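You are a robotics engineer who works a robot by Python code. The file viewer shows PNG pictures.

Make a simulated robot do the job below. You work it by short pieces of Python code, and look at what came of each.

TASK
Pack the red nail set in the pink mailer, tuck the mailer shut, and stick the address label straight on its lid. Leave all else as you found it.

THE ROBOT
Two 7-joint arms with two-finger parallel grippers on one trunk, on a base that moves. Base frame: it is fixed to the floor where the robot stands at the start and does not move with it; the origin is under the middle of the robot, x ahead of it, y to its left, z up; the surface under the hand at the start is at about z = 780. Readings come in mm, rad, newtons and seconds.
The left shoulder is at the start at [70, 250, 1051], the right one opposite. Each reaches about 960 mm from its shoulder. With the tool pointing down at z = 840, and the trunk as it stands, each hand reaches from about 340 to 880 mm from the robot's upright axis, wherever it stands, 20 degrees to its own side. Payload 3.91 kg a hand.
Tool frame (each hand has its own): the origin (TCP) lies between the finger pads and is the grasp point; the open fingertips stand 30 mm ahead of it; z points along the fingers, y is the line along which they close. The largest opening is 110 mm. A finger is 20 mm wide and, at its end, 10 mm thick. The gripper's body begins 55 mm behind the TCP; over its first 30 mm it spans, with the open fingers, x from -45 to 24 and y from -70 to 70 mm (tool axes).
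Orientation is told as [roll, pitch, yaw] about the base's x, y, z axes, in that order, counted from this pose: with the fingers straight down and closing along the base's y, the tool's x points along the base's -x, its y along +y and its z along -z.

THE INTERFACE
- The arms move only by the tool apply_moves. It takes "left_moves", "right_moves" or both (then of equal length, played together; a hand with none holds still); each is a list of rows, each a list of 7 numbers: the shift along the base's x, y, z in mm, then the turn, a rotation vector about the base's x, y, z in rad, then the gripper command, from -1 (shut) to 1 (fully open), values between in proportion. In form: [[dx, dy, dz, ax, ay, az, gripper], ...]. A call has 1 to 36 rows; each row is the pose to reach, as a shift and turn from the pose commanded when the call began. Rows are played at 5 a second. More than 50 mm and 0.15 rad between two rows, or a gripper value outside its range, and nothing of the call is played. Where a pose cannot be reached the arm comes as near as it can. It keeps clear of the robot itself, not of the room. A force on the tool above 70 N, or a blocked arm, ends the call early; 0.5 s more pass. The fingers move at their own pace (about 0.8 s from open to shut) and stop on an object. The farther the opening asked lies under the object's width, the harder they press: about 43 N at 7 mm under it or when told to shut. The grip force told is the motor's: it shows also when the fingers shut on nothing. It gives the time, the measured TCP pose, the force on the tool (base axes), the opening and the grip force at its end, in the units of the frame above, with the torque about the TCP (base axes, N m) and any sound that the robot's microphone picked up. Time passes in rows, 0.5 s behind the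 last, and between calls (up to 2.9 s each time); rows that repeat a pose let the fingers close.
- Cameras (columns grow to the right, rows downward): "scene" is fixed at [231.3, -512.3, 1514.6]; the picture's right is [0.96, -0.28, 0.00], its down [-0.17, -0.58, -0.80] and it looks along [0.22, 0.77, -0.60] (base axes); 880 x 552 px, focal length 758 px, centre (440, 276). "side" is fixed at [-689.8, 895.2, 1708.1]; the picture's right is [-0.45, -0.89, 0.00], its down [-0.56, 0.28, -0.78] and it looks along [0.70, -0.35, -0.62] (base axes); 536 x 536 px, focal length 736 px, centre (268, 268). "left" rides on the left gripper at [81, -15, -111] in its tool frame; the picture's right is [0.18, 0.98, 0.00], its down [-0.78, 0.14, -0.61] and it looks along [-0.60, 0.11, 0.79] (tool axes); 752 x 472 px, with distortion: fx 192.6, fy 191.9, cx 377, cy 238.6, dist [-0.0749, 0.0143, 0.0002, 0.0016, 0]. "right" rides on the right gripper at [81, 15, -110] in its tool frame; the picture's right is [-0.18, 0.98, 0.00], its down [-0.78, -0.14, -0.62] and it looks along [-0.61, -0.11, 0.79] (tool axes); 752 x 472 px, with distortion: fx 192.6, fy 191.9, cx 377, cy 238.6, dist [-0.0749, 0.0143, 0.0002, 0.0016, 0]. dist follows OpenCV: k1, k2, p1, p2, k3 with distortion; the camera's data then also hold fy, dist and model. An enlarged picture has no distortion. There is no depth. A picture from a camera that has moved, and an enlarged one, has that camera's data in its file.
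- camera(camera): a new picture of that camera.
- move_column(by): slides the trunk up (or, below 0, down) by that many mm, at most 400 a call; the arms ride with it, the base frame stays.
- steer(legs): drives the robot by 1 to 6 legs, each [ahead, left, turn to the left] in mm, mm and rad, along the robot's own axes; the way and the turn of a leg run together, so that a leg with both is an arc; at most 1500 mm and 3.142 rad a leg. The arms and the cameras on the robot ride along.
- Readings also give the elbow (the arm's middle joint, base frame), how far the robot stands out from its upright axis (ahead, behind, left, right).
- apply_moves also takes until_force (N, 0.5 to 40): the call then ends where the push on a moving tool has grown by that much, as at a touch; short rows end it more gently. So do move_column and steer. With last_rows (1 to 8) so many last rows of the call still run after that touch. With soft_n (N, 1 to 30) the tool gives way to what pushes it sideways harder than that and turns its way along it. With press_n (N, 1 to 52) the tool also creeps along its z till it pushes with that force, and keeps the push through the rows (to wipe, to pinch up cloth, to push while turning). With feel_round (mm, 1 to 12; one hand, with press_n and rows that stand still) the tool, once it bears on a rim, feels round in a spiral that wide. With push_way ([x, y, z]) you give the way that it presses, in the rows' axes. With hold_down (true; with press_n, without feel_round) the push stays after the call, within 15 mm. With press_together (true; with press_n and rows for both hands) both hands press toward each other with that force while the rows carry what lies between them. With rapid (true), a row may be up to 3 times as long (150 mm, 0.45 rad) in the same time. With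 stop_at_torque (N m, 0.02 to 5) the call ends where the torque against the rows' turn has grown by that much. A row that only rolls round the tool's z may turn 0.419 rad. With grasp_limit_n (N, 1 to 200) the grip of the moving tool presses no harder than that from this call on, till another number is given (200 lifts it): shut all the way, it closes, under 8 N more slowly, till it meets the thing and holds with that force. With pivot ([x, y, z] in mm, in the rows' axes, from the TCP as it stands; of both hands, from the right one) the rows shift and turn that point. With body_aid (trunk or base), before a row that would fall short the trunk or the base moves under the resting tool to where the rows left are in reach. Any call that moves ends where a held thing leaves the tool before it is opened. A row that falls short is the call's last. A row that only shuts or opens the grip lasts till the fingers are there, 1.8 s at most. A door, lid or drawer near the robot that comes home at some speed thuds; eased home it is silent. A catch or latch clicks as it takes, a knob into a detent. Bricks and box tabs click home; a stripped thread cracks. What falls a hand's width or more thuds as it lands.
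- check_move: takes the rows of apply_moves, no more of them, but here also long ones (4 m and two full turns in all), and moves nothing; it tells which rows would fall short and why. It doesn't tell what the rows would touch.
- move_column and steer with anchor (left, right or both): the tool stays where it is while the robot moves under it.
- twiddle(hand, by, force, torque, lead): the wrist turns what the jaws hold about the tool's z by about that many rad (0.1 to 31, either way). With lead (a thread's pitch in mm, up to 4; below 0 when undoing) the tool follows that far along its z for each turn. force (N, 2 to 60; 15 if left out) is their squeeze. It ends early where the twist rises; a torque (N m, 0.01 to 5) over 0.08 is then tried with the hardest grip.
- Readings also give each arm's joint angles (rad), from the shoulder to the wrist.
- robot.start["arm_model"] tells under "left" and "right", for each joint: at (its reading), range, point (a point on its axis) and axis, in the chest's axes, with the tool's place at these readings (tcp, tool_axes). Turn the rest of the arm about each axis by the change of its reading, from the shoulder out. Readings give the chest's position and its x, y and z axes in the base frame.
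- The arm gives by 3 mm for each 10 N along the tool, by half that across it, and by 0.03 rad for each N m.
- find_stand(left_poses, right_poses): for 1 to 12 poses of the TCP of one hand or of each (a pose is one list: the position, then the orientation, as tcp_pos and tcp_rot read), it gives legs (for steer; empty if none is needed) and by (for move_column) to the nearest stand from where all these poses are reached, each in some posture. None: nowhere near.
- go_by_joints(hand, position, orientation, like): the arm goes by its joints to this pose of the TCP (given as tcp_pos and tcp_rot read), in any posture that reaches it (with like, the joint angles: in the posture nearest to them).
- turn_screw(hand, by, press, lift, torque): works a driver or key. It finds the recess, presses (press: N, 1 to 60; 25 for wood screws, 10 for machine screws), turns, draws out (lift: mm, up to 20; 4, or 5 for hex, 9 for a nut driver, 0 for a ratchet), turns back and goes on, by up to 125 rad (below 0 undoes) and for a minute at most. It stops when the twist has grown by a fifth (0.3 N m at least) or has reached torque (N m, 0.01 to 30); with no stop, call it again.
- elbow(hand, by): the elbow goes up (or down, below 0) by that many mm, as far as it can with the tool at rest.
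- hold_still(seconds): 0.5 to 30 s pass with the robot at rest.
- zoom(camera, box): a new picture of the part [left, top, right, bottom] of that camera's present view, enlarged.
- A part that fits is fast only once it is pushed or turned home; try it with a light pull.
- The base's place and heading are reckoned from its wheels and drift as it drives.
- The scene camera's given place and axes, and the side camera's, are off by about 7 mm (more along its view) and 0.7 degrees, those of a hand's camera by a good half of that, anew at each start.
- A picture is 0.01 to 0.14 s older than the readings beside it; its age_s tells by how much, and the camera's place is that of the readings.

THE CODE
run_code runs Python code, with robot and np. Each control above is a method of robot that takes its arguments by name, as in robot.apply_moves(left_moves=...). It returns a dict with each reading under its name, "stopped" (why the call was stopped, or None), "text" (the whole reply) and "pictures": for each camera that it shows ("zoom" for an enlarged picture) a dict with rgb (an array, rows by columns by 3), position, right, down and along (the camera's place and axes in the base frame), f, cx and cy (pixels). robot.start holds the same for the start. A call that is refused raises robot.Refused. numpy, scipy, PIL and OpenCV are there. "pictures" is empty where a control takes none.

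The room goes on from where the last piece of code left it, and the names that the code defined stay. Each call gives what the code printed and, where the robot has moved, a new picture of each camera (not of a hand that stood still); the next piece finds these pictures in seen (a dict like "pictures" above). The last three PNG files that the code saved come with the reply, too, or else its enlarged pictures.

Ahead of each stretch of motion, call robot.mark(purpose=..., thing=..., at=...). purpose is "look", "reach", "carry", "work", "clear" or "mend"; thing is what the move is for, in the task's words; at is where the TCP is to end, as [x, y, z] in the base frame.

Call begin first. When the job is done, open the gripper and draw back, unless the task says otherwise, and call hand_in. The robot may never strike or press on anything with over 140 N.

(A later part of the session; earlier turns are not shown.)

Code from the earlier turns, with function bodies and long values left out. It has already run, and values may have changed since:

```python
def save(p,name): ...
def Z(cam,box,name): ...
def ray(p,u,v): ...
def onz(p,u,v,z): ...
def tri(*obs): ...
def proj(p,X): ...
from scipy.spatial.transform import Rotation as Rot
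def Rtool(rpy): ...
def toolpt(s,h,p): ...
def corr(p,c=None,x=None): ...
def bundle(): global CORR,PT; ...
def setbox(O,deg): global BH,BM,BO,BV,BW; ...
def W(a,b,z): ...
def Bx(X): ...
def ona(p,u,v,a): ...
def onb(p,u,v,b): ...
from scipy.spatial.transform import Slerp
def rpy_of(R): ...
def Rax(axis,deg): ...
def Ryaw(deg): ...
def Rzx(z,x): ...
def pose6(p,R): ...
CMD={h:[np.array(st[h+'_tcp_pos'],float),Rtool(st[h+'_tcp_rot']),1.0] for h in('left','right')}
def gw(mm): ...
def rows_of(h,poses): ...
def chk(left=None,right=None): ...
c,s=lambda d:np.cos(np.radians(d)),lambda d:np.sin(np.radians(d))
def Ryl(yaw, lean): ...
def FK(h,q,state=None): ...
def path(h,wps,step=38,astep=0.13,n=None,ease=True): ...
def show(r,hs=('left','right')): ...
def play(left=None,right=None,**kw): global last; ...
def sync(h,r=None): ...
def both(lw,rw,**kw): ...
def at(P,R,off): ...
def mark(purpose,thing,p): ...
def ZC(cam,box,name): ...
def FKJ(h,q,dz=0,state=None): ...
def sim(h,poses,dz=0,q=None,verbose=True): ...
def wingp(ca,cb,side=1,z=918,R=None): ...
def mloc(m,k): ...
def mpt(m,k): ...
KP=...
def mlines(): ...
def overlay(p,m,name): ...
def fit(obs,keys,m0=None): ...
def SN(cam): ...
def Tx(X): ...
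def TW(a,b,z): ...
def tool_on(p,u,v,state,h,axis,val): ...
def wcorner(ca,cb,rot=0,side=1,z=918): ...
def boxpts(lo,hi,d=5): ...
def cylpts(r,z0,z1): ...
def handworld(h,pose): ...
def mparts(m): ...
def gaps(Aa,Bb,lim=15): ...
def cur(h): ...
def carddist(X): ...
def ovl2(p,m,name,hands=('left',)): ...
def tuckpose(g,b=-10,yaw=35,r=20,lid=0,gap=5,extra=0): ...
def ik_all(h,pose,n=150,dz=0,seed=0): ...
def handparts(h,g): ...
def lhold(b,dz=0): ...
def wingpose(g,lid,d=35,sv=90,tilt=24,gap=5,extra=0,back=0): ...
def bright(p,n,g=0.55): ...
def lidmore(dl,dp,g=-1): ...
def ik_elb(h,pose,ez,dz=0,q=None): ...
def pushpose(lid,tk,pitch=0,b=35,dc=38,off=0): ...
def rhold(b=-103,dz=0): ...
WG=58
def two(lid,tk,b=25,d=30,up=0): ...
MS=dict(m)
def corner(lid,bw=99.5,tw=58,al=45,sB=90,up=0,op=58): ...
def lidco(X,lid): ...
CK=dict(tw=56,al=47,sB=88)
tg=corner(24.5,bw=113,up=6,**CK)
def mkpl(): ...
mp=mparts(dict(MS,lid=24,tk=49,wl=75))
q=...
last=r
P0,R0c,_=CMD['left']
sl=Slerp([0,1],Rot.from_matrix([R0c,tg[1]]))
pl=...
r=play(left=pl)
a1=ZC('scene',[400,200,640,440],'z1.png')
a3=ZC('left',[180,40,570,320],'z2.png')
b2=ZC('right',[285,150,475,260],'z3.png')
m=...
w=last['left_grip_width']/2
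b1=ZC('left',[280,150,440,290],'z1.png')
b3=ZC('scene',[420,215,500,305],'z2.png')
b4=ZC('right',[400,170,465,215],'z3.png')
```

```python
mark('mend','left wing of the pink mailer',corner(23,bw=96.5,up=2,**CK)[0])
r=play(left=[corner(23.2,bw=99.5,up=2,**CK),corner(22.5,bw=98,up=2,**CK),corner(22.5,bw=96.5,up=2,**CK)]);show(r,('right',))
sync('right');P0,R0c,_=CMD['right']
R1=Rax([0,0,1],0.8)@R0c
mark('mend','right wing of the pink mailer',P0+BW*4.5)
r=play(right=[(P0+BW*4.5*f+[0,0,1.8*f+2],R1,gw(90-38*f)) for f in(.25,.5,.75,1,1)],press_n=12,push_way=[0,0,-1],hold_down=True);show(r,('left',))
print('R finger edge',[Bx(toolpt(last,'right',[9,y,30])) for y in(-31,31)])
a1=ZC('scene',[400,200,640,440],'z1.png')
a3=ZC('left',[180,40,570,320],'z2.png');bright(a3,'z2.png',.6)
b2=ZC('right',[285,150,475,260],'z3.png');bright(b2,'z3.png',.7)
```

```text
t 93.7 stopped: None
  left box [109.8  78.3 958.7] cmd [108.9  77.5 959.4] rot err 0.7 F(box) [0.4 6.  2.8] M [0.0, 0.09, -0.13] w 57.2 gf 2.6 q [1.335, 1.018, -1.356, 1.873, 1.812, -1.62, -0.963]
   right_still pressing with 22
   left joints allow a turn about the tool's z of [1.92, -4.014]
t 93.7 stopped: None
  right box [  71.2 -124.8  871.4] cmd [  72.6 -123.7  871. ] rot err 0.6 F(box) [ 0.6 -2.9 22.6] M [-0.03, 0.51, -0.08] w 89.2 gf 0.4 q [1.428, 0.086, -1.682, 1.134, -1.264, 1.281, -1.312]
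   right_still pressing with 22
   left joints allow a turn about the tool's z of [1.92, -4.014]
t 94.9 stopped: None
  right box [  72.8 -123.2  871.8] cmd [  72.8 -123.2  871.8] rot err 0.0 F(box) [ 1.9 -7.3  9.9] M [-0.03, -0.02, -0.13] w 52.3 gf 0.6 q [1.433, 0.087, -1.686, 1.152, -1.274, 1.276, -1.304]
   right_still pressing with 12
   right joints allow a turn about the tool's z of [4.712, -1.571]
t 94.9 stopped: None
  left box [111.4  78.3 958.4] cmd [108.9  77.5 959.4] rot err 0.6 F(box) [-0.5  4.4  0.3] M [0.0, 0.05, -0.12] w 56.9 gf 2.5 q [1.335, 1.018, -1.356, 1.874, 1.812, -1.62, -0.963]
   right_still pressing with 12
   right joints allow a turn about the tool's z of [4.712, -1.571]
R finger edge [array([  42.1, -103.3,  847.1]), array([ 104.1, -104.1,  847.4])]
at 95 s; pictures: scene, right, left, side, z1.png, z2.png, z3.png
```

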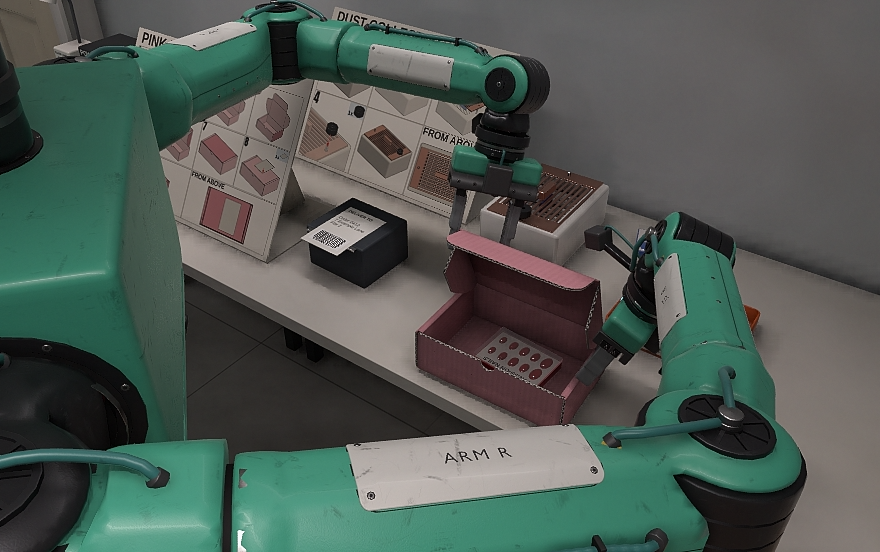

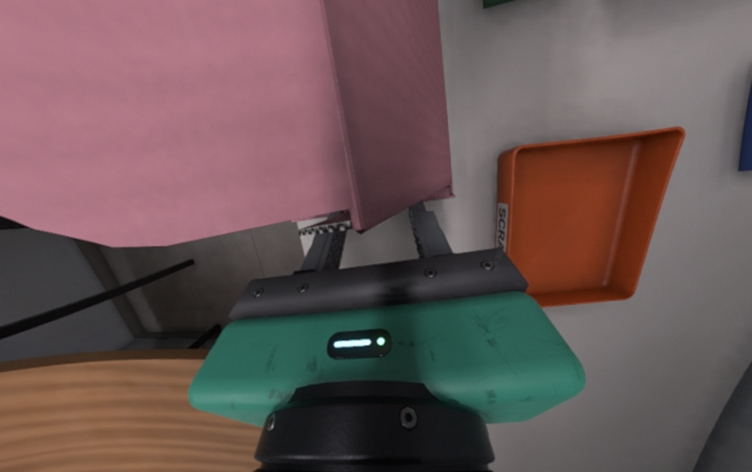

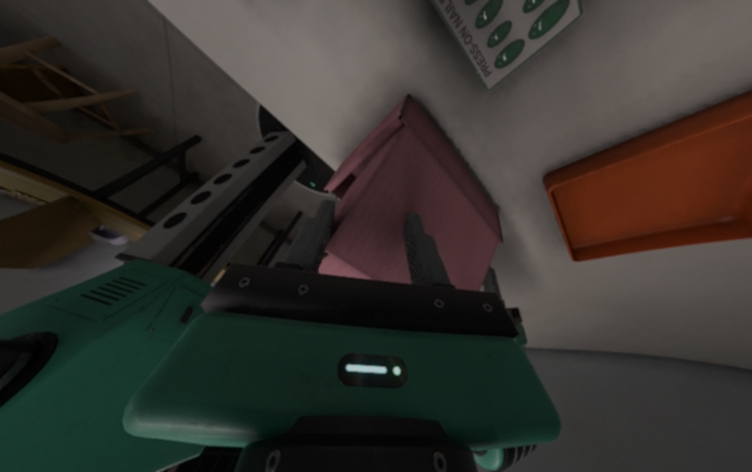

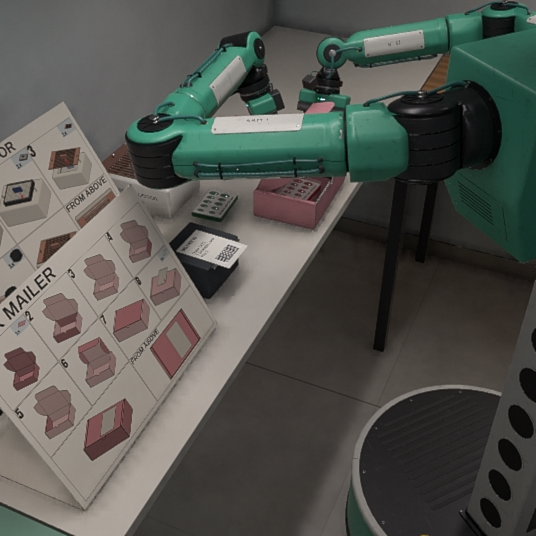

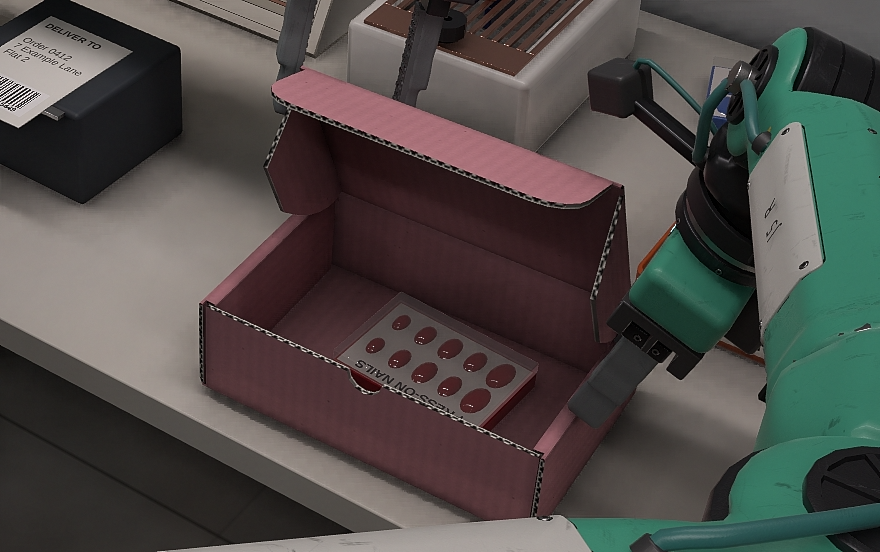

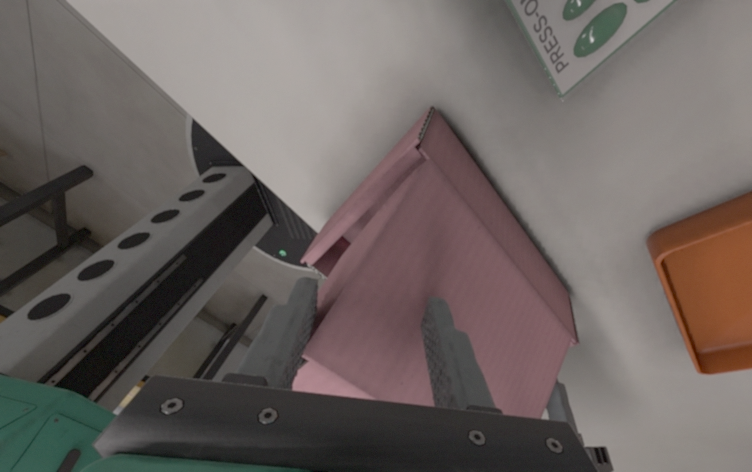

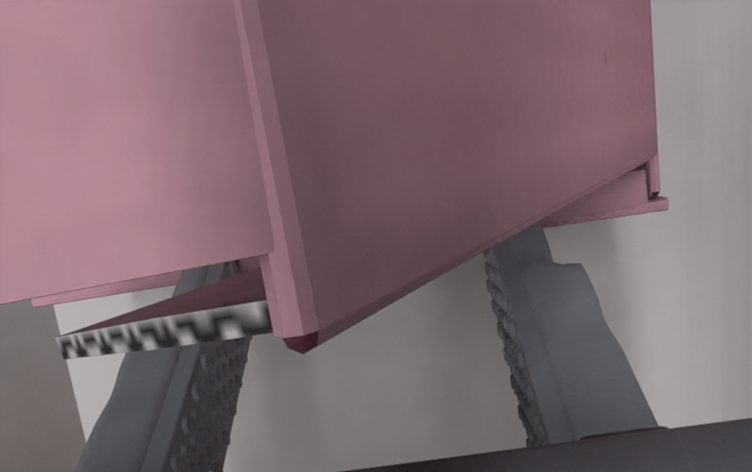

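```python
m=fit([(a1,199,303,'FL'),(a1,203,384,'FLb'),(a1,544,455,'FR'),(a1,623,186,'lidR'),(a1,592,299,'wRt'),(a1,598,342,'wRb'),(a1,330,123,['tL','tR']),(a1,500,189,['tL','tR']),(a1,264,168,'wLt'),(a1,281,210,'wLb'),
 (a3,432,107,'BLb'),(a3,302,358,'lidL'),(a3,578,342,'BR'),(a3,302,263,'FL'),(b2,302,345,'lidR'),(b2,60,348,'wRt'),(b2,668,210,'BR'),(b2,32,306,'FR')],['x','y','h','lid','wl','wr','tk'],dict(MS,tk=49))
for k in('FL','BL','FR','BR','lidL','lidR','wLt','wRt'):print(k,Bx(mpt(m,KP[k])))
print('scene',Bx(onz(a1,203,384,780)),Bx(onz(a1,199,303,845)),Bx(onz(a1,544,455,845)),'Lcam',Bx(onz(a3,432,107,780)),Bx(onz(a3,302,358,968)),'Rcam',Bx(onz(b2,668,210,845)),Bx(onz(b2,32,306,845)),Bx(onz(b2,302,345,968)))
print('FL tri',Bx(tri((a1,199,303),(a3,302,263))[0]))
b3=ZC('side',[245,170,330,235],'z3.png');overlay(b3,m,'z3.png')
```

```text
{'x': 476.2, 'y': 143.1, 'h': 41.3, 'lid': 23.8, 'wl': 92.0, 'wr': 82.7, 'tk': 50.3} [4.6 4.6 4.2 2.2 1.5 1.1 0.8 0.8 0.7 2.  3.2 5.3 2.5 4.9 2.6 0.7 2.5 0.9]
FL [  0.9 109.1 843.7]
BL [140.6 106.9 843.7]
FR [  -2.5 -108.9  843.7]
BR [ 137.2 -111.1  843.7]
lidL [ 84.5  95.4 967.5]
lidR [ 81.5 -97.8 967.5]
wLt [ 47.2  95.8 922.1]
wRt [  44.4 -105.6  922.2]
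scene [  6.7 111.8 780. ] [  5.3 112.5 845. ] [   1.2 -106.3  845. ] Lcam [137.4 107.2 780. ] [ 74.2  92.3 968. ] Rcam [ 139.  -112.3  845. ] [  -0.8 -109.1  845. ] [  81.3 -100.3  968. ]
FL tri [  0.6 109.2 850. ]
at 95 s; pictures: z3.png
```

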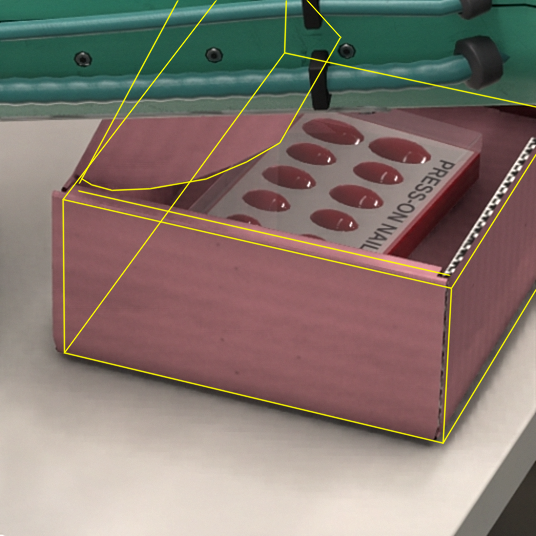

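```python
mark('work','pink mailer (hold its right wall)',CMD['right'][0])
r=play(right=[tuple(CMD['right'])]*2,press_n=32,push_way=[0,0,-1],hold_down=True)
mark('work','lid of the pink mailer',corner(54,bw=99,**CK)[0])
r=play(left=[corner(l,bw=b,**CK) for l,b in((24,97.5),(26,98.3),(28,98.8),(30,99),(32,99),(34,99),(36,99),(38,99),(40,99))],until_force=9);show(r,('right',));print(carddist(r['left_elbow']))
a1=ZC('scene',[400,200,640,440],'z1.png')
a3=ZC('left',[180,40,570,320],'z2.png');bright(a3,'z2.png',.6)
b2=ZC('right',[255,130,475,260],'z3.png');bright(b2,'z3.png',.7)
```

```text
t 95.5 stopped: None
  right box [  72.8 -123.3  871.5] cmd [  72.8 -123.3  871.5] rot err 0.0 F(box) [-3.3 -7.2 29.5] M [0.01, 0.36, -0.04] w 52.3 gf 0.9 q [1.429, 0.084, -1.682, 1.141, -1.272, 1.276, -1.314]
   left_mean force [-2.1, 2.93, -0.38]
   right_mean force [4.59, -6.3, 20.96]
   right_still pressing with 32
   right joints allow a turn about the tool's z of [4.712, -1.571]
t 97.7 stopped: stopped in row 8 (left hand): the force on the tool changed by as much as was asked; the commanded pose now lies on the row's line, as far along as the tool got
  left box [ 88.2  78.1 952.1] cmd [ 88.2  78.1 952.1] rot err 0.0 F(box) [-0.3  2.3  1.2] M [-0.03, 0.08, -0.05] w 56.7 gf 1.1 q [1.351, 1.018, -1.388, 2.046, 1.588, -1.597, -0.796]
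   right_still pressing with 32
   left joints allow a turn about the tool's z of [2.094, -3.665]
   stopped in row 8 (left hand) the force on the tool changed by as much as was asked; the commanded pose now lies on the row's line, as far along as the tool got
t 97.7 stopped: stopped in row 8 (left hand): the force on the tool changed by as much as was asked; the commanded pose now lies on the row's line, as far along as the tool got
  right box [  72.8 -122.1  871.2] cmd [  72.8 -123.3  871.5] rot err 0.7 F(box) [-3.  -6.  32.5] M [0.1, 0.39, 0.13] w 52.3 gf 0.8 q [1.424, 0.08, -1.679, 1.131, -1.265, 1.283, -1.33]
   right_still pressing with 32
   left joints allow a turn about the tool's z of [2.094, -3.665]
   stopped in row 8 (left hand) the force on the tool changed by as much as was asked; the commanded pose now lies on the row's line, as far along as the tool got
110.94347419246624
at 98 s; pictures: scene, left, side, z1.png, z2.png, z3.png
```

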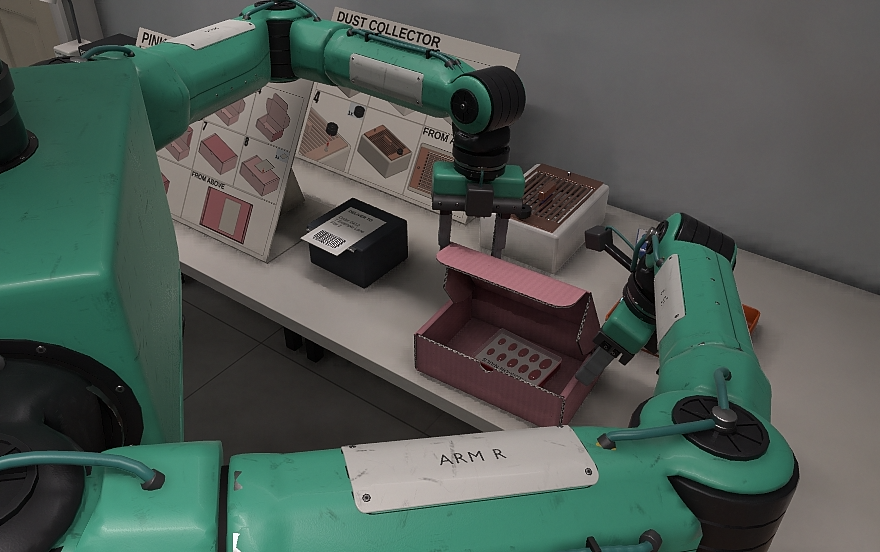

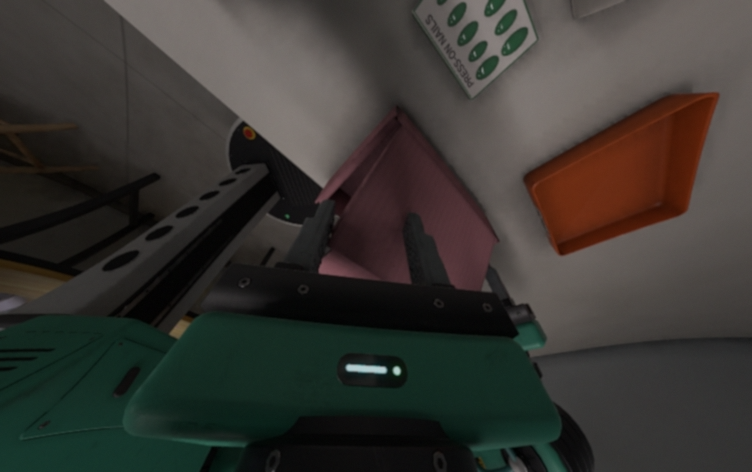

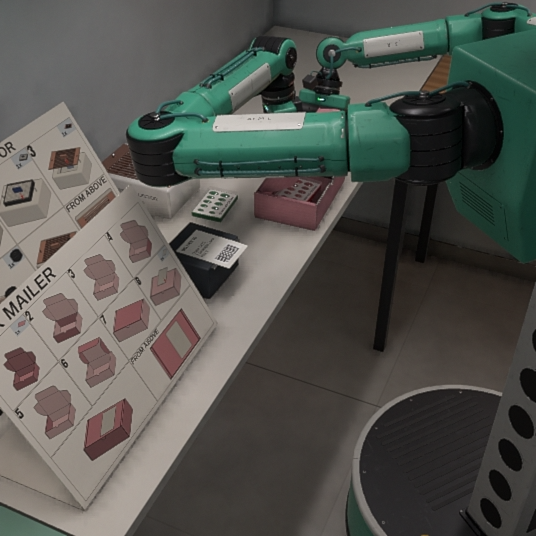

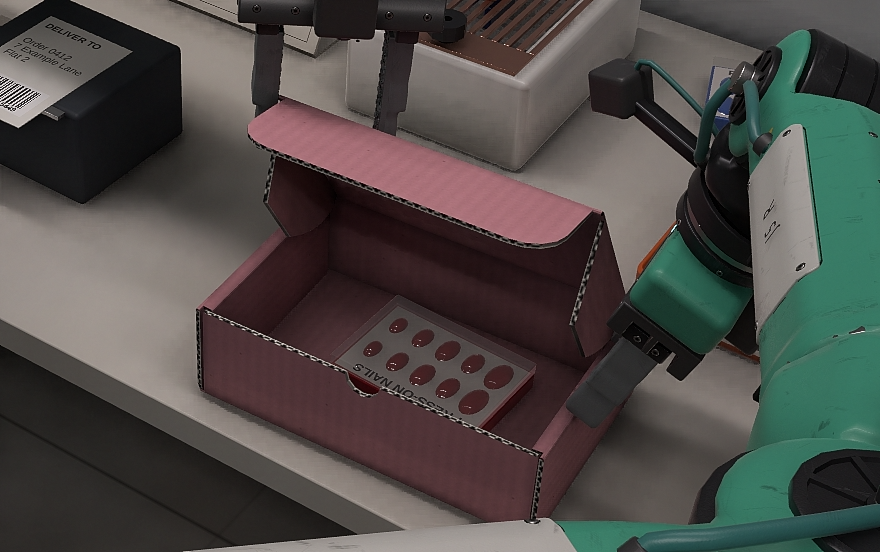

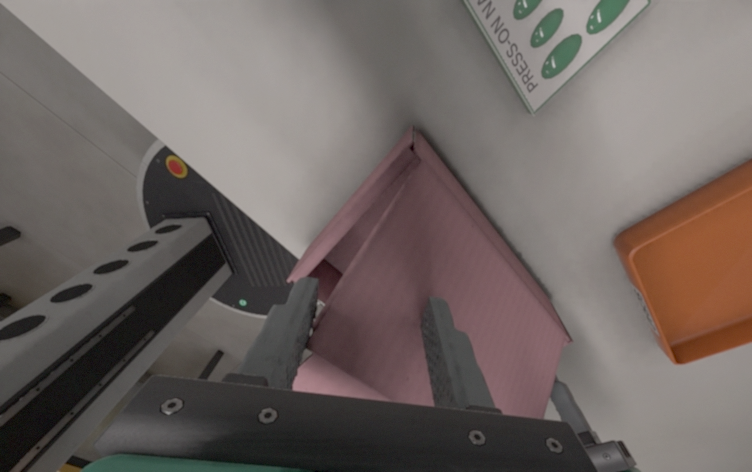

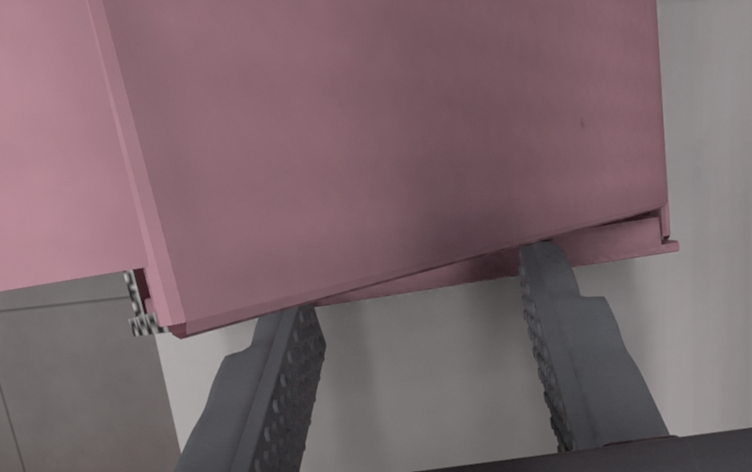

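```python
m=fit([(a1,196,309,'FL'),(a1,201,391,'FLb'),(a1,544,455,'FR'),(a1,603,213,'lidR'),(a1,281,98,'lidL'),(a1,572,324,'wRt'),(a1,586,357,'wRb'),(a1,330,173,['tL','tR']),(a1,480,230,['tL','tR']),(a1,265,202,'wLt'),(a1,289,237,'wLb'),
 (a3,414,126,'BLb'),(a3,571,340,'BR'),(a3,287,281,'FL'),(b2,178,331,'lidR'),(b2,130,328,'wRt'),(b2,678,250,'BR')],['x','y','h','lid','wl','wr','tk'],dict(m))
for k in('FL','BL','FR','BR','lidL','lidR','wLt','wRt'):print(k,Bx(mpt(m,KP[k])))
print(gaps(handworld('left',cur('left')),mparts(m),8),gaps(handworld('right',cur('right')),mparts(m),10))
print('R finger edge',[Bx(toolpt(last,'right',[9,y,30])) for y in(-31,31)])
w=last['left_grip_width']/2
print('A',[lidco(toolpt(last,'left',[x,-w,z]),m['lid']) for x,z in((-10,30),(-10,0))],'B',[lidco(toolpt(last,'left',[x,w,30]),m['lid']) for x in(-10,8)])
b3=ZC('scene',[560,325,630,385],'z1.png');bright(b3,'z1.png',.5)
b4=ZC('right',[385,170,465,225],'z2.png');bright(b4,'z2.png',.7)
```

```text
{'x': 474.8, 'y': 142.4, 'h': 41.9, 'lid': 31.6, 'wl': 102.9, 'wr': 86.9, 'tk': 48.8} [2.5 2.1 4.2 0.9 0.9 0.9 1.1 0.2 0.2 0.4 0.8 1.9 2.5 3.  0.7 1.2 2. ]
FL [ -1.7 109.5 843.7]
BL [138.  108.8 843.7]
FR [  -2.8 -108.5  843.7]
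BR [ 136.9 -109.2  843.7]
lidL [ 65.7  96.8 958.9]
lidR [ 64.8 -96.4 958.9]
wLt [ 36.   86.9 909.6]
wRt [  34.  -100.8  908.9]
[(0.7, 'f-', 'wl'), (1.3, 'f-', 'lid'), (2.9, 'f+', 'lid'), (3.7, 'f-', 'tuck')] [(0.6, 'f+', 'wallR'), (0.6, 'f-', 'wallR'), (1.8, 'f+', 'wr')]
R finger edge [array([  42. , -102.2,  846.8]), array([ 104. , -102.4,  847.1])]
A [array([109.6,  23.8,  96.1]), array([133. ,   5. ,  96.1])] B [array([89.8, -0.8, 49. ]), array([ 80.5, -12.4,  59. ])]
at 98 s; pictures: z1.png, z2.png
```

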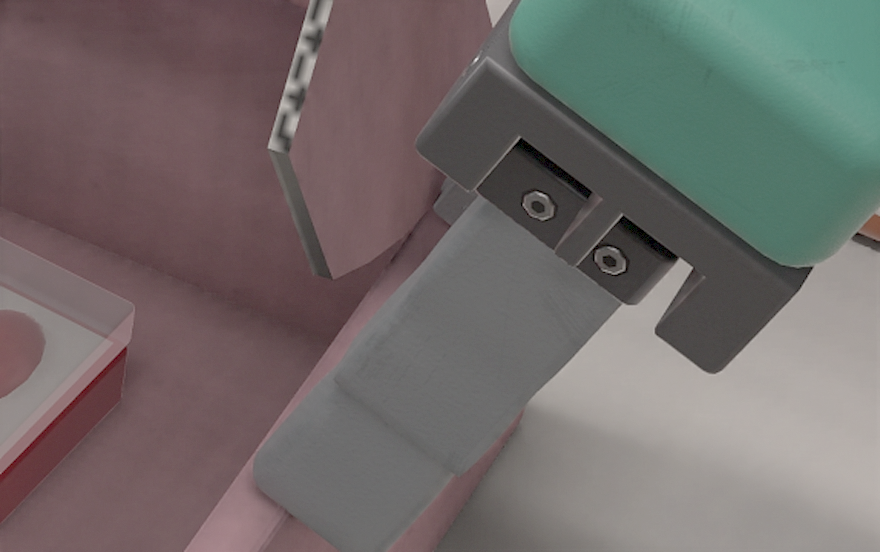

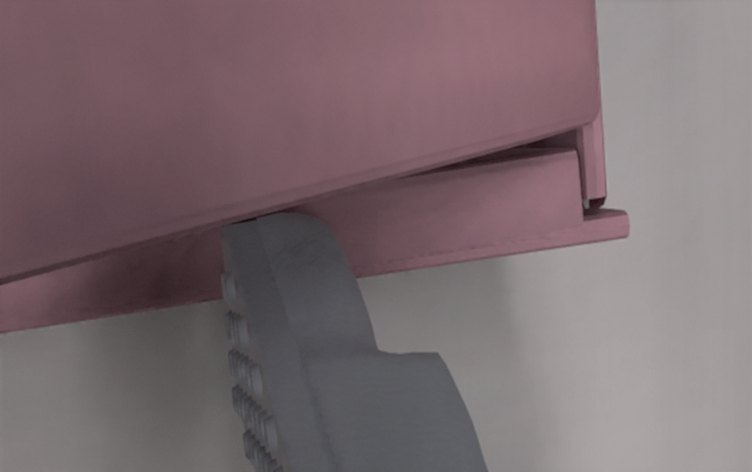

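```python
MS=dict(m);setbox((MS['x'],MS['y']),MS['h']);sync('left')
print(Bx(CMD['left'][0]),[Bx(corner(l,bw=100,**CK)[0]) for l in(32,34)],np.degrees(np.arcsin(CMD['left'][1][:,2]@BV)))
mark('work','lid of the pink mailer',corner(54,bw=100,**CK)[0])
r=play(left=[corner(l,bw=b,**CK) for l,b in((33.5,99),(35,100),(37,100),(39,100),(41,100),(43,100),(45,100))],until_force=12);show(r,('right',));print(carddist(r['left_elbow']))
a1=ZC('scene',[400,200,640,440],'z1.png')
a3=ZC('left',[180,40,570,320],'z2.png');bright(a3,'z2.png',.6)
b2=ZC('right',[255,130,475,260],'z3.png');bright(b2,'z3.png',.7)
```

```text
[ 90.   78.  952.1] [array([ 90.,  81., 951.]), array([ 86.3,  81. , 949.2])] -7.131346003993239
t 99.4 stopped: None
  left box [ 68.   82.2 937.4] cmd [ 67.3  81.  937.4] rot err 0.5 F(box) [1.8 1.2 1.2] M [0.0, -0.07, 0.02] w 56.6 gf 0.5 q [1.342, 0.998, -1.433, 2.173, 1.396, -1.607, -0.649]
   right_still pressing with 32
   left joints allow a turn about the tool's z of [2.269, -3.665]
t 99.4 stopped: None
  right box [  75.8 -122.4  871.2] cmd [  75.7 -123.5  871.5] rot err 0.7 F(box) [-2.9 -4.9 32.1] M [0.1, 0.36, 0.12] w 52.3 gf 1.1 q [1.424, 0.08, -1.679, 1.133, -1.265, 1.283, -1.328]
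   right_still pressing with 32
   left joints allow a turn about the tool's z of [2.269, -3.665]
105.61786249395958
at 99 s; pictures: scene, left, side, z1.png, z2.png, z3.png
```

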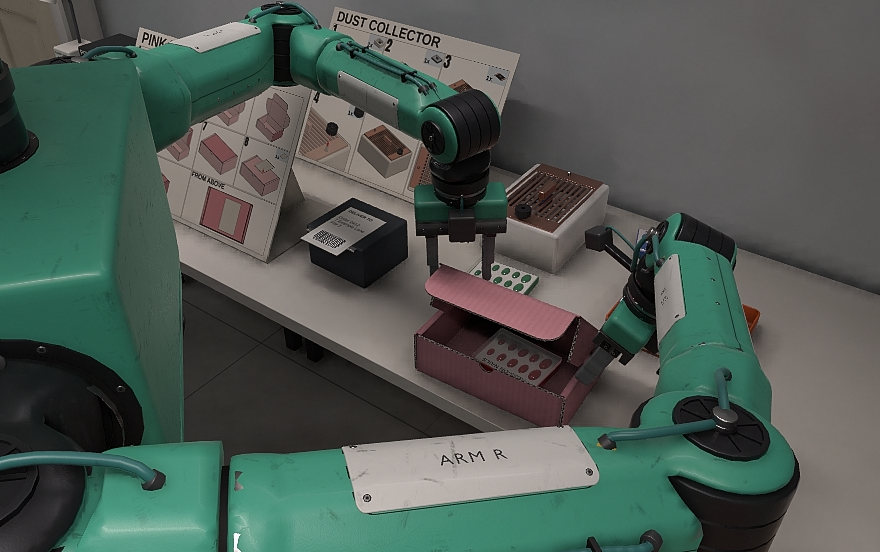

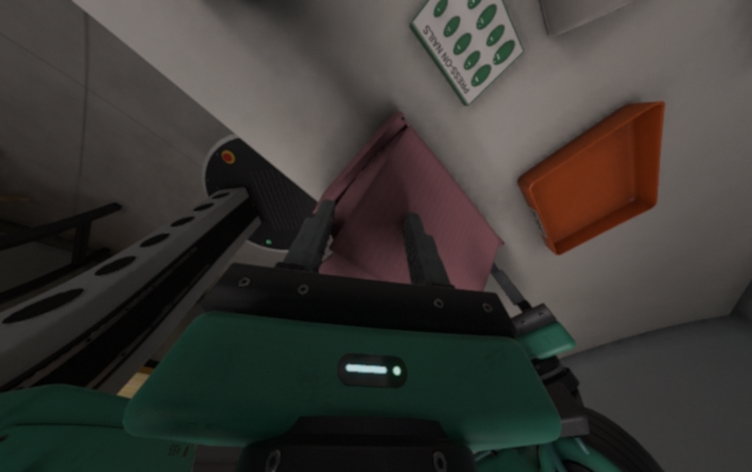

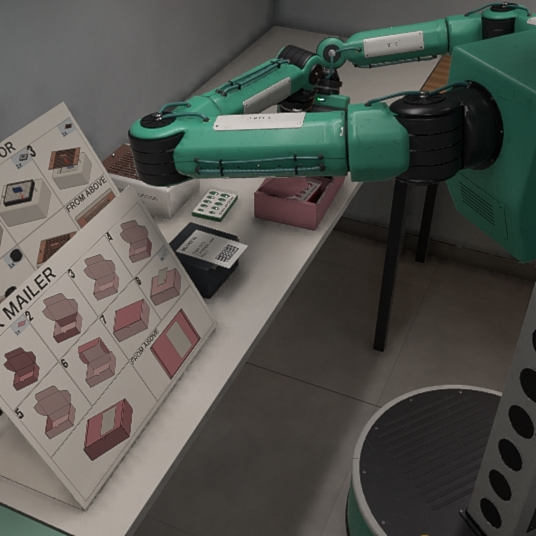

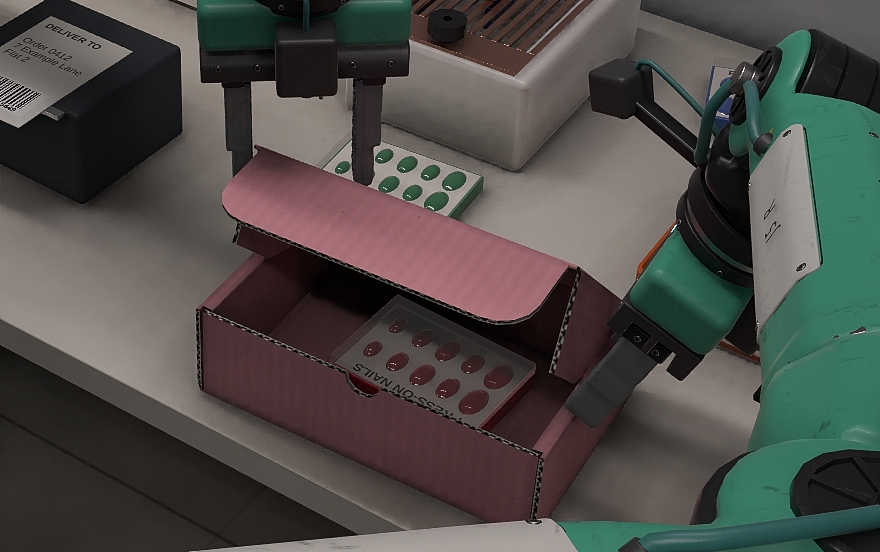

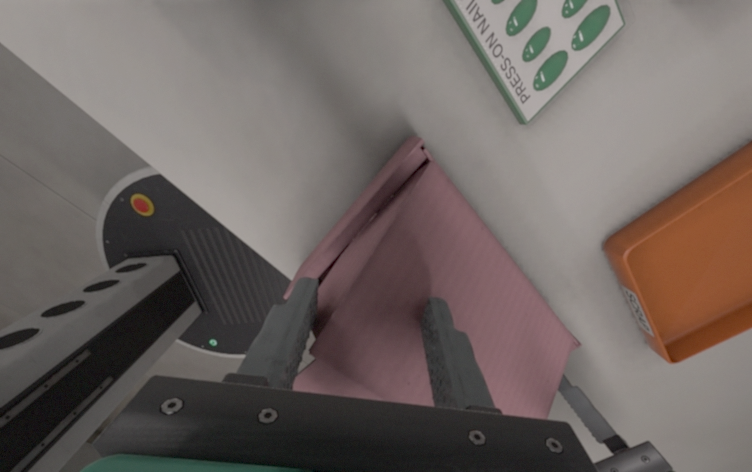

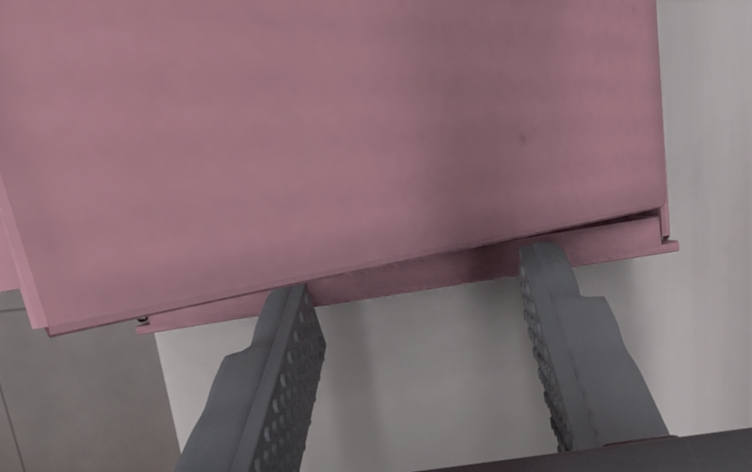

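```python
def onB(lid,tw,al,op,sB=88,bB=52):
    phi=al-(90-lid);R=Rzx([s(phi),0,-c(phi)],[0,1,0])@Rax([0,0,1],tw)
    e=BM@[-s(lid),0,c(lid)];nl=BM@[c(lid),0,s(lid)]
    return (W(138.3,bB,844.5)+sB*e+1.4*nl-R@[-9,op/2,30],R,gw(op))
def two(lid,tk,w=58,b=61,d=30,up=0):
    th=90-lid;t=lid+tk
    Aa=np.array([138.3-135*s(lid)-d*s(t),b,844.5+135*c(lid)+d*c(t)])+1.4*np.array([c(t),0,s(t)])
    nl=np.array([c(lid),0,s(lid)]);depth=1.4-(Aa-np.array([138.3,b,844.5]))@nl
    phi=np.degrees(np.arcsin(depth/w))-th
    R=Rzx([s(phi),0,-c(phi)],[0,1,0])
    return (at(W(*Aa),R,[0,-w/2,30+up]),R,gw(w))
pz=corner(45,bw=100,**CK);bB=Bx(pz[0]+pz[1]@[-9,29,30])[1];print(bB)
sw=[(47.5,56,47,58),(50,56,47,58),(52,56,44,62),(53.5,55,37,70),(54,52,30,78),(54,47,24,84),(54,40,20,88),(54,32,18,88),(54,24,17,85),(54,16,16.5,81),(54,8,16.5,77),(54,2,17,73),(54,0,19,70)]
pl=[onB(l,tw,al,op,bB=bB) for l,tw,al,op in sw]
RH=handworld('right',cur('right'))
for k,pz in zip(sw,pl): H=handworld('left',pz);print(k,Bx(pz[0]),gaps(H,mparts(dict(MS,lid=k[0],wl=89,wr=88,tk=49)),8),gaps(H,RH,35))
ks=[(54,55,70),(54,65,67),(54.5,75,64),(55,85,61),(56,95,58),(57.5,103,55),(59.5,109,55),(61,111,55)]
p2=[two(l,t,w,b=bB+9) for l,t,w in ks]
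for k,pz in zip(ks,p2): print(k,Bx(pz[0]),'phi %.0f'%np.degrees(np.arcsin(pz[1][:,2]@BV)),'B',lidco(pz[0]+pz[1]@[0,k[2]/2,30],k[0]))
chk(pl+p2)
q=None
for pz in pl[::3]+p2[::2]:
    q=sim('left',[pz],q=q,verbose=False);print('card %.0f'%carddist(FKJ('left',q)[2][3]),end=' ')
print(Tx(last['left_elbow']))
```

```text
51.9158207918076
(47.5, 56, 47, 58) [ 63.3  81.  934.2] [(0.9, 'f-', 'wl'), (1.8, 'f+', 'lid'), (2.5, 'f-', 'lid'), (6.9, 'f-', 'tuck')] []
(50, 56, 47, 58) [ 59.4  81.  930.8] [(0.9, 'f-', 'wl'), (1.8, 'f+', 'lid'), (2.5, 'f-', 'lid'), (6.9, 'f-', 'tuck')] []
(52, 56, 44, 62) [ 56.9  82.6 928.6] [(1.9, 'f+', 'lid'), (4.2, 'f-', 'wl'), (5.9, 'f-', 'lid')] []
(53.5, 55, 37, 70) [ 55.4  85.7 927.9] [(1.9, 'f+', 'lid')] []
(54, 52, 30, 78) [ 54.2  88.2 929. ] [(2.0, 'f+', 'lid')] []
(54, 47, 24, 84) [ 52.6  88.8 931.3] [(2.1, 'f+', 'lid')] []
(54, 40, 20, 88) [ 49.4  87.1 933.9] [(2.2, 'f+', 'lid')] []
(54, 32, 18, 88) [ 46.2  82.9 935.9] [(2.3, 'f+', 'lid'), (7.0, 'f-', 'tuck')] []
(54, 24, 17, 85) [ 44.4  77.4 937.2] [(2.5, 'f+', 'lid'), (5.7, 'f-', 'tuck')] []
(54, 16, 16.5, 81) [ 43.6  71.7 937.8] [(2.5, 'f+', 'lid'), (5.0, 'f-', 'tuck')] []
(54, 8, 16.5, 77) [ 43.2  66.2 937.9] [(2.4, 'f+', 'lid'), (5.6, 'f-', 'tuck')] []
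(54, 2, 17, 73) [ 43.5  62.2 937.5] [(2.2, 'f+', 'lid'), (4.4, 'f-', 'tuck')] []
(54, 0, 19, 70) [ 43.2  60.9 936.3] [(1.7, 'f-', 'tuck'), (2.4, 'f+', 'lid')] []
(54, 55, 70) [ 41.8  60.9 935.4] phi -15 B [88.  -1.4 60.9]
(54, 65, 67) [ 40.9  60.9 933.4] phi -11 B [88.1 -1.4 60.9]
(54.5, 75, 64) [ 40.   60.9 930.4] phi -8 B [87.6 -1.4 60.9]
(55, 85, 61) [ 40.   60.9 927.5] phi -4 B [86.6 -1.4 60.9]
(56, 95, 58) [ 40.2  60.9 923.8] phi -1 B [85.  -1.4 60.9]
(57.5, 103, 55) [ 39.7  60.9 920. ] phi 2 B [84.1 -1.4 60.9]
(59.5, 109, 55) [ 40.6  60.9 915.2] phi 3 B [80.6 -1.4 60.9]
(61, 111, 55) [ 40.   60.9 912.3] phi 4 B [79.4 -1.4 60.9]
every row is in reach
card 111 card 110 card 110 card 109 card 111 card 112 card 116 card 118 card 118 [ 113.4  430.4 1118.1]
at 99 s; pictures: scene, side
```

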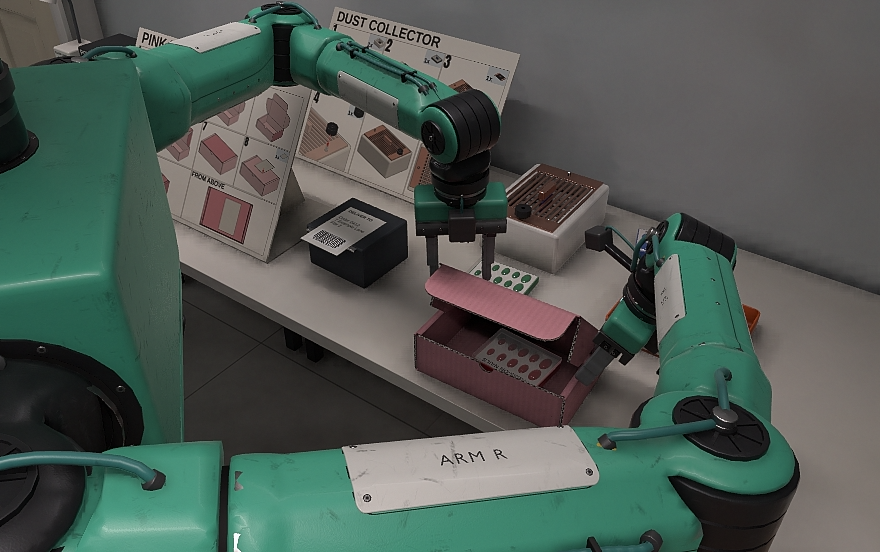

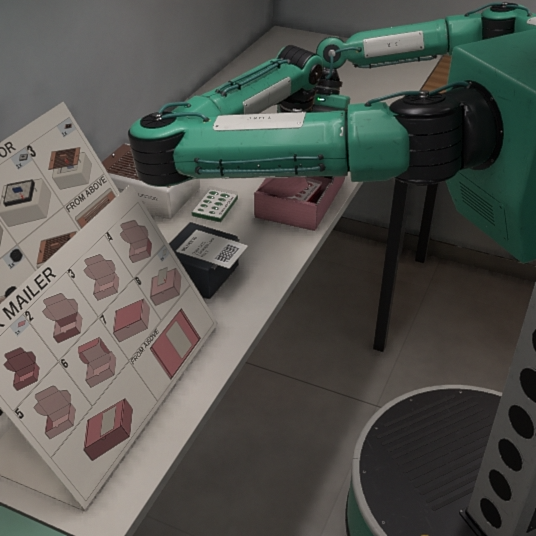

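```python
mark('work','lid of the pink mailer',pl[-1][0])
r=play(left=pl,until_force=14);show(r,('right',));print(carddist(r['left_elbow']),Tx(r['left_elbow']))
a1=ZC('scene',[390,230,620,440],'z1.png')
a3=ZC('left',[180,40,570,320],'z2.png');bright(a3,'z2.png',.6)
b3=ZC('side',[235,150,345,240],'z3.png');bright(b3,'z3.png',.7)
```

```text
t 102.5 stopped: None
  left box [ 42.6  62.4 938.3] cmd [ 43.2  60.9 936.3] rot err 0.5 F(box) [0.2 0.8 1.9] M [0.01, 0.01, -0.01] w 70.1 gf 0.3 q [1.312, 0.962, -1.401, 2.037, 1.705, -1.539, 0.222]
   right_still pressing with 32
   left joints allow a turn about the tool's z of [3.142, -2.793]
t 102.5 stopped: None
  right box [  75.8 -122.2  871.2] cmd [  75.7 -123.5  871.5] rot err 0.7 F(box) [-2.5 -4.6 31.4] M [0.09, 0.42, 0.14] w 52.3 gf 1.3 q [1.424, 0.08, -1.679, 1.133, -1.265, 1.283, -1.328]
   right_still pressing with 32
   left joints allow a turn about the tool's z of [3.142, -2.793]
104.32216244355111 [ 112.5  417.9 1112.2]
at 102 s; pictures: scene, left, side, z1.png, z2.png, z3.png
```

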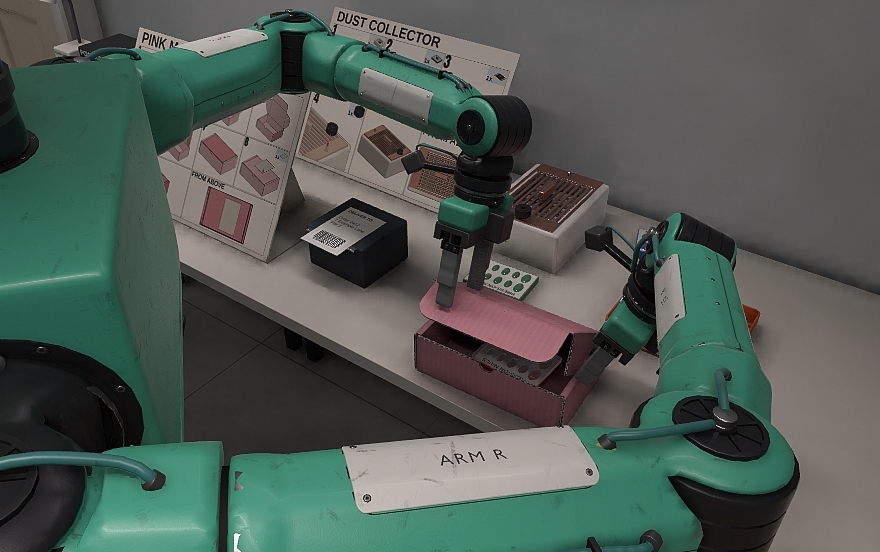

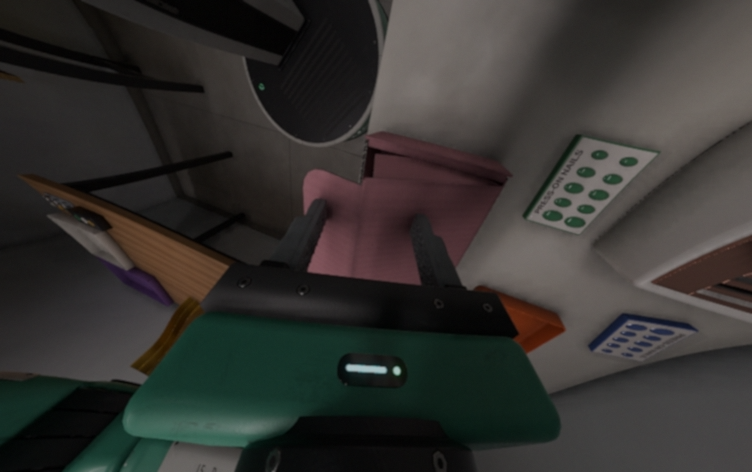

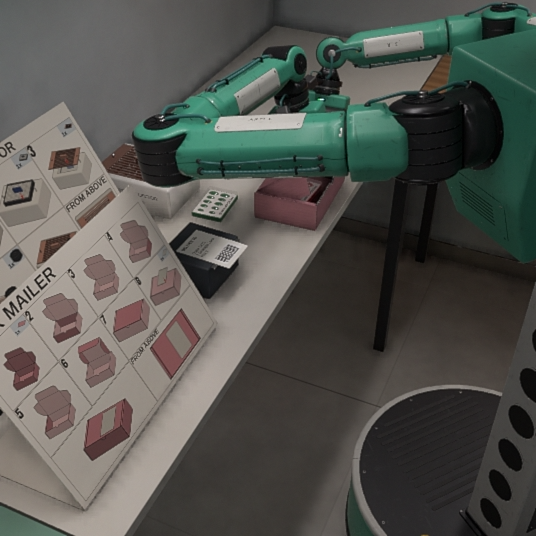

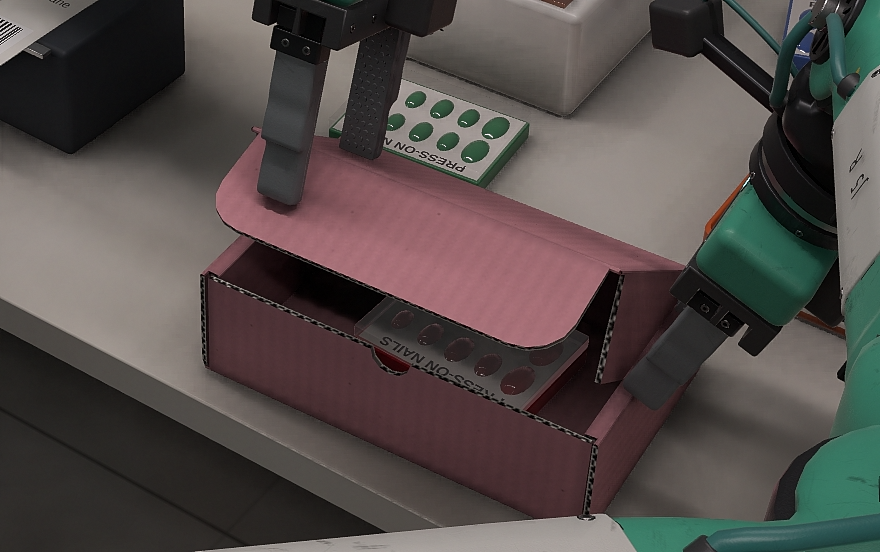

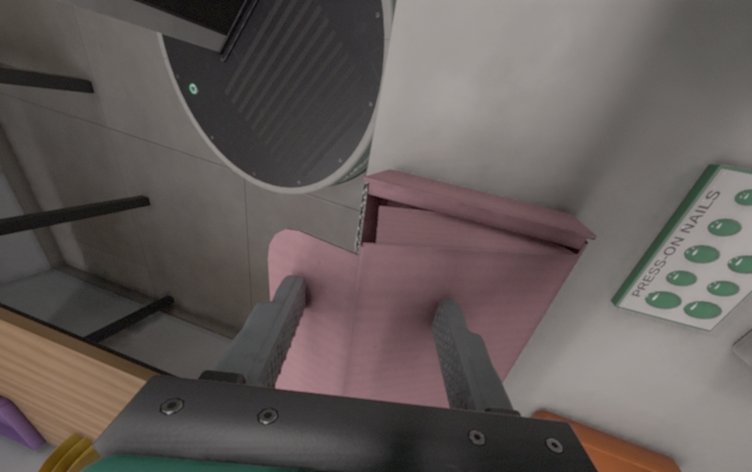

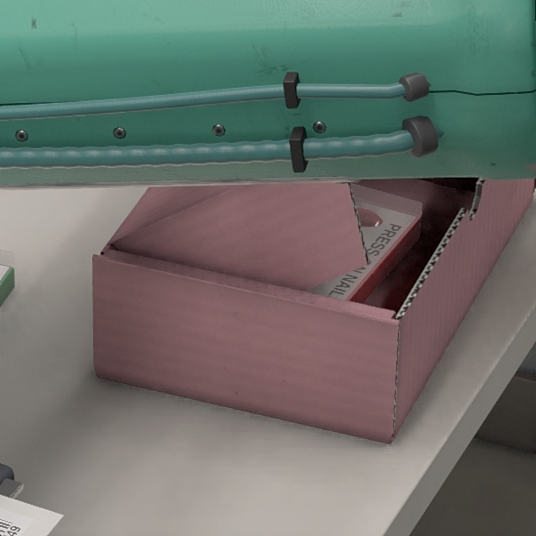

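```python
mark('work','front flap of the pink mailer',p2[-1][0])
r=play(left=p2,until_force=14);show(r,('right',));print(carddist(r['left_elbow']))
a1=ZC('scene',[400,270,610,440],'z1.png')
a3=ZC('left',[260,90,500,290],'z2.png');bright(a3,'z2.png',.6)
b2=ZC('right',[200,60,420,260],'z3.png');bright(b2,'z3.png',.7)
```

```text
t 104.6 stopped: None
  left box [ 39.6  62.3 911.9] cmd [ 40.   60.9 912.3] rot err 0.5 F(box) [-5.  -0.8  3.9] M [-0.19, 0.17, 0.02] w 56.3 gf 2.1 q [1.342, 0.913, -1.517, 2.185, 1.328, -1.576, 0.429]
   right_still pressing with 32
   left joints allow a turn about the tool's z of [3.491, -2.618]
t 104.6 stopped: None
  right box [  75.7 -122.1  871.1] cmd [  75.7 -123.5  871.5] rot err 0.6 F(box) [-0.5 -4.  30.7] M [0.1, 0.42, -0.07] w 52.3 gf 0.5 q [1.424, 0.079, -1.679, 1.129, -1.265, 1.281, -1.326]
   right_still pressing with 32
   left joints allow a turn about the tool's z of [3.491, -2.618]
107.95516243271493
at 105 s; pictures: scene, left, side, z1.png, z2.png, z3.png
```

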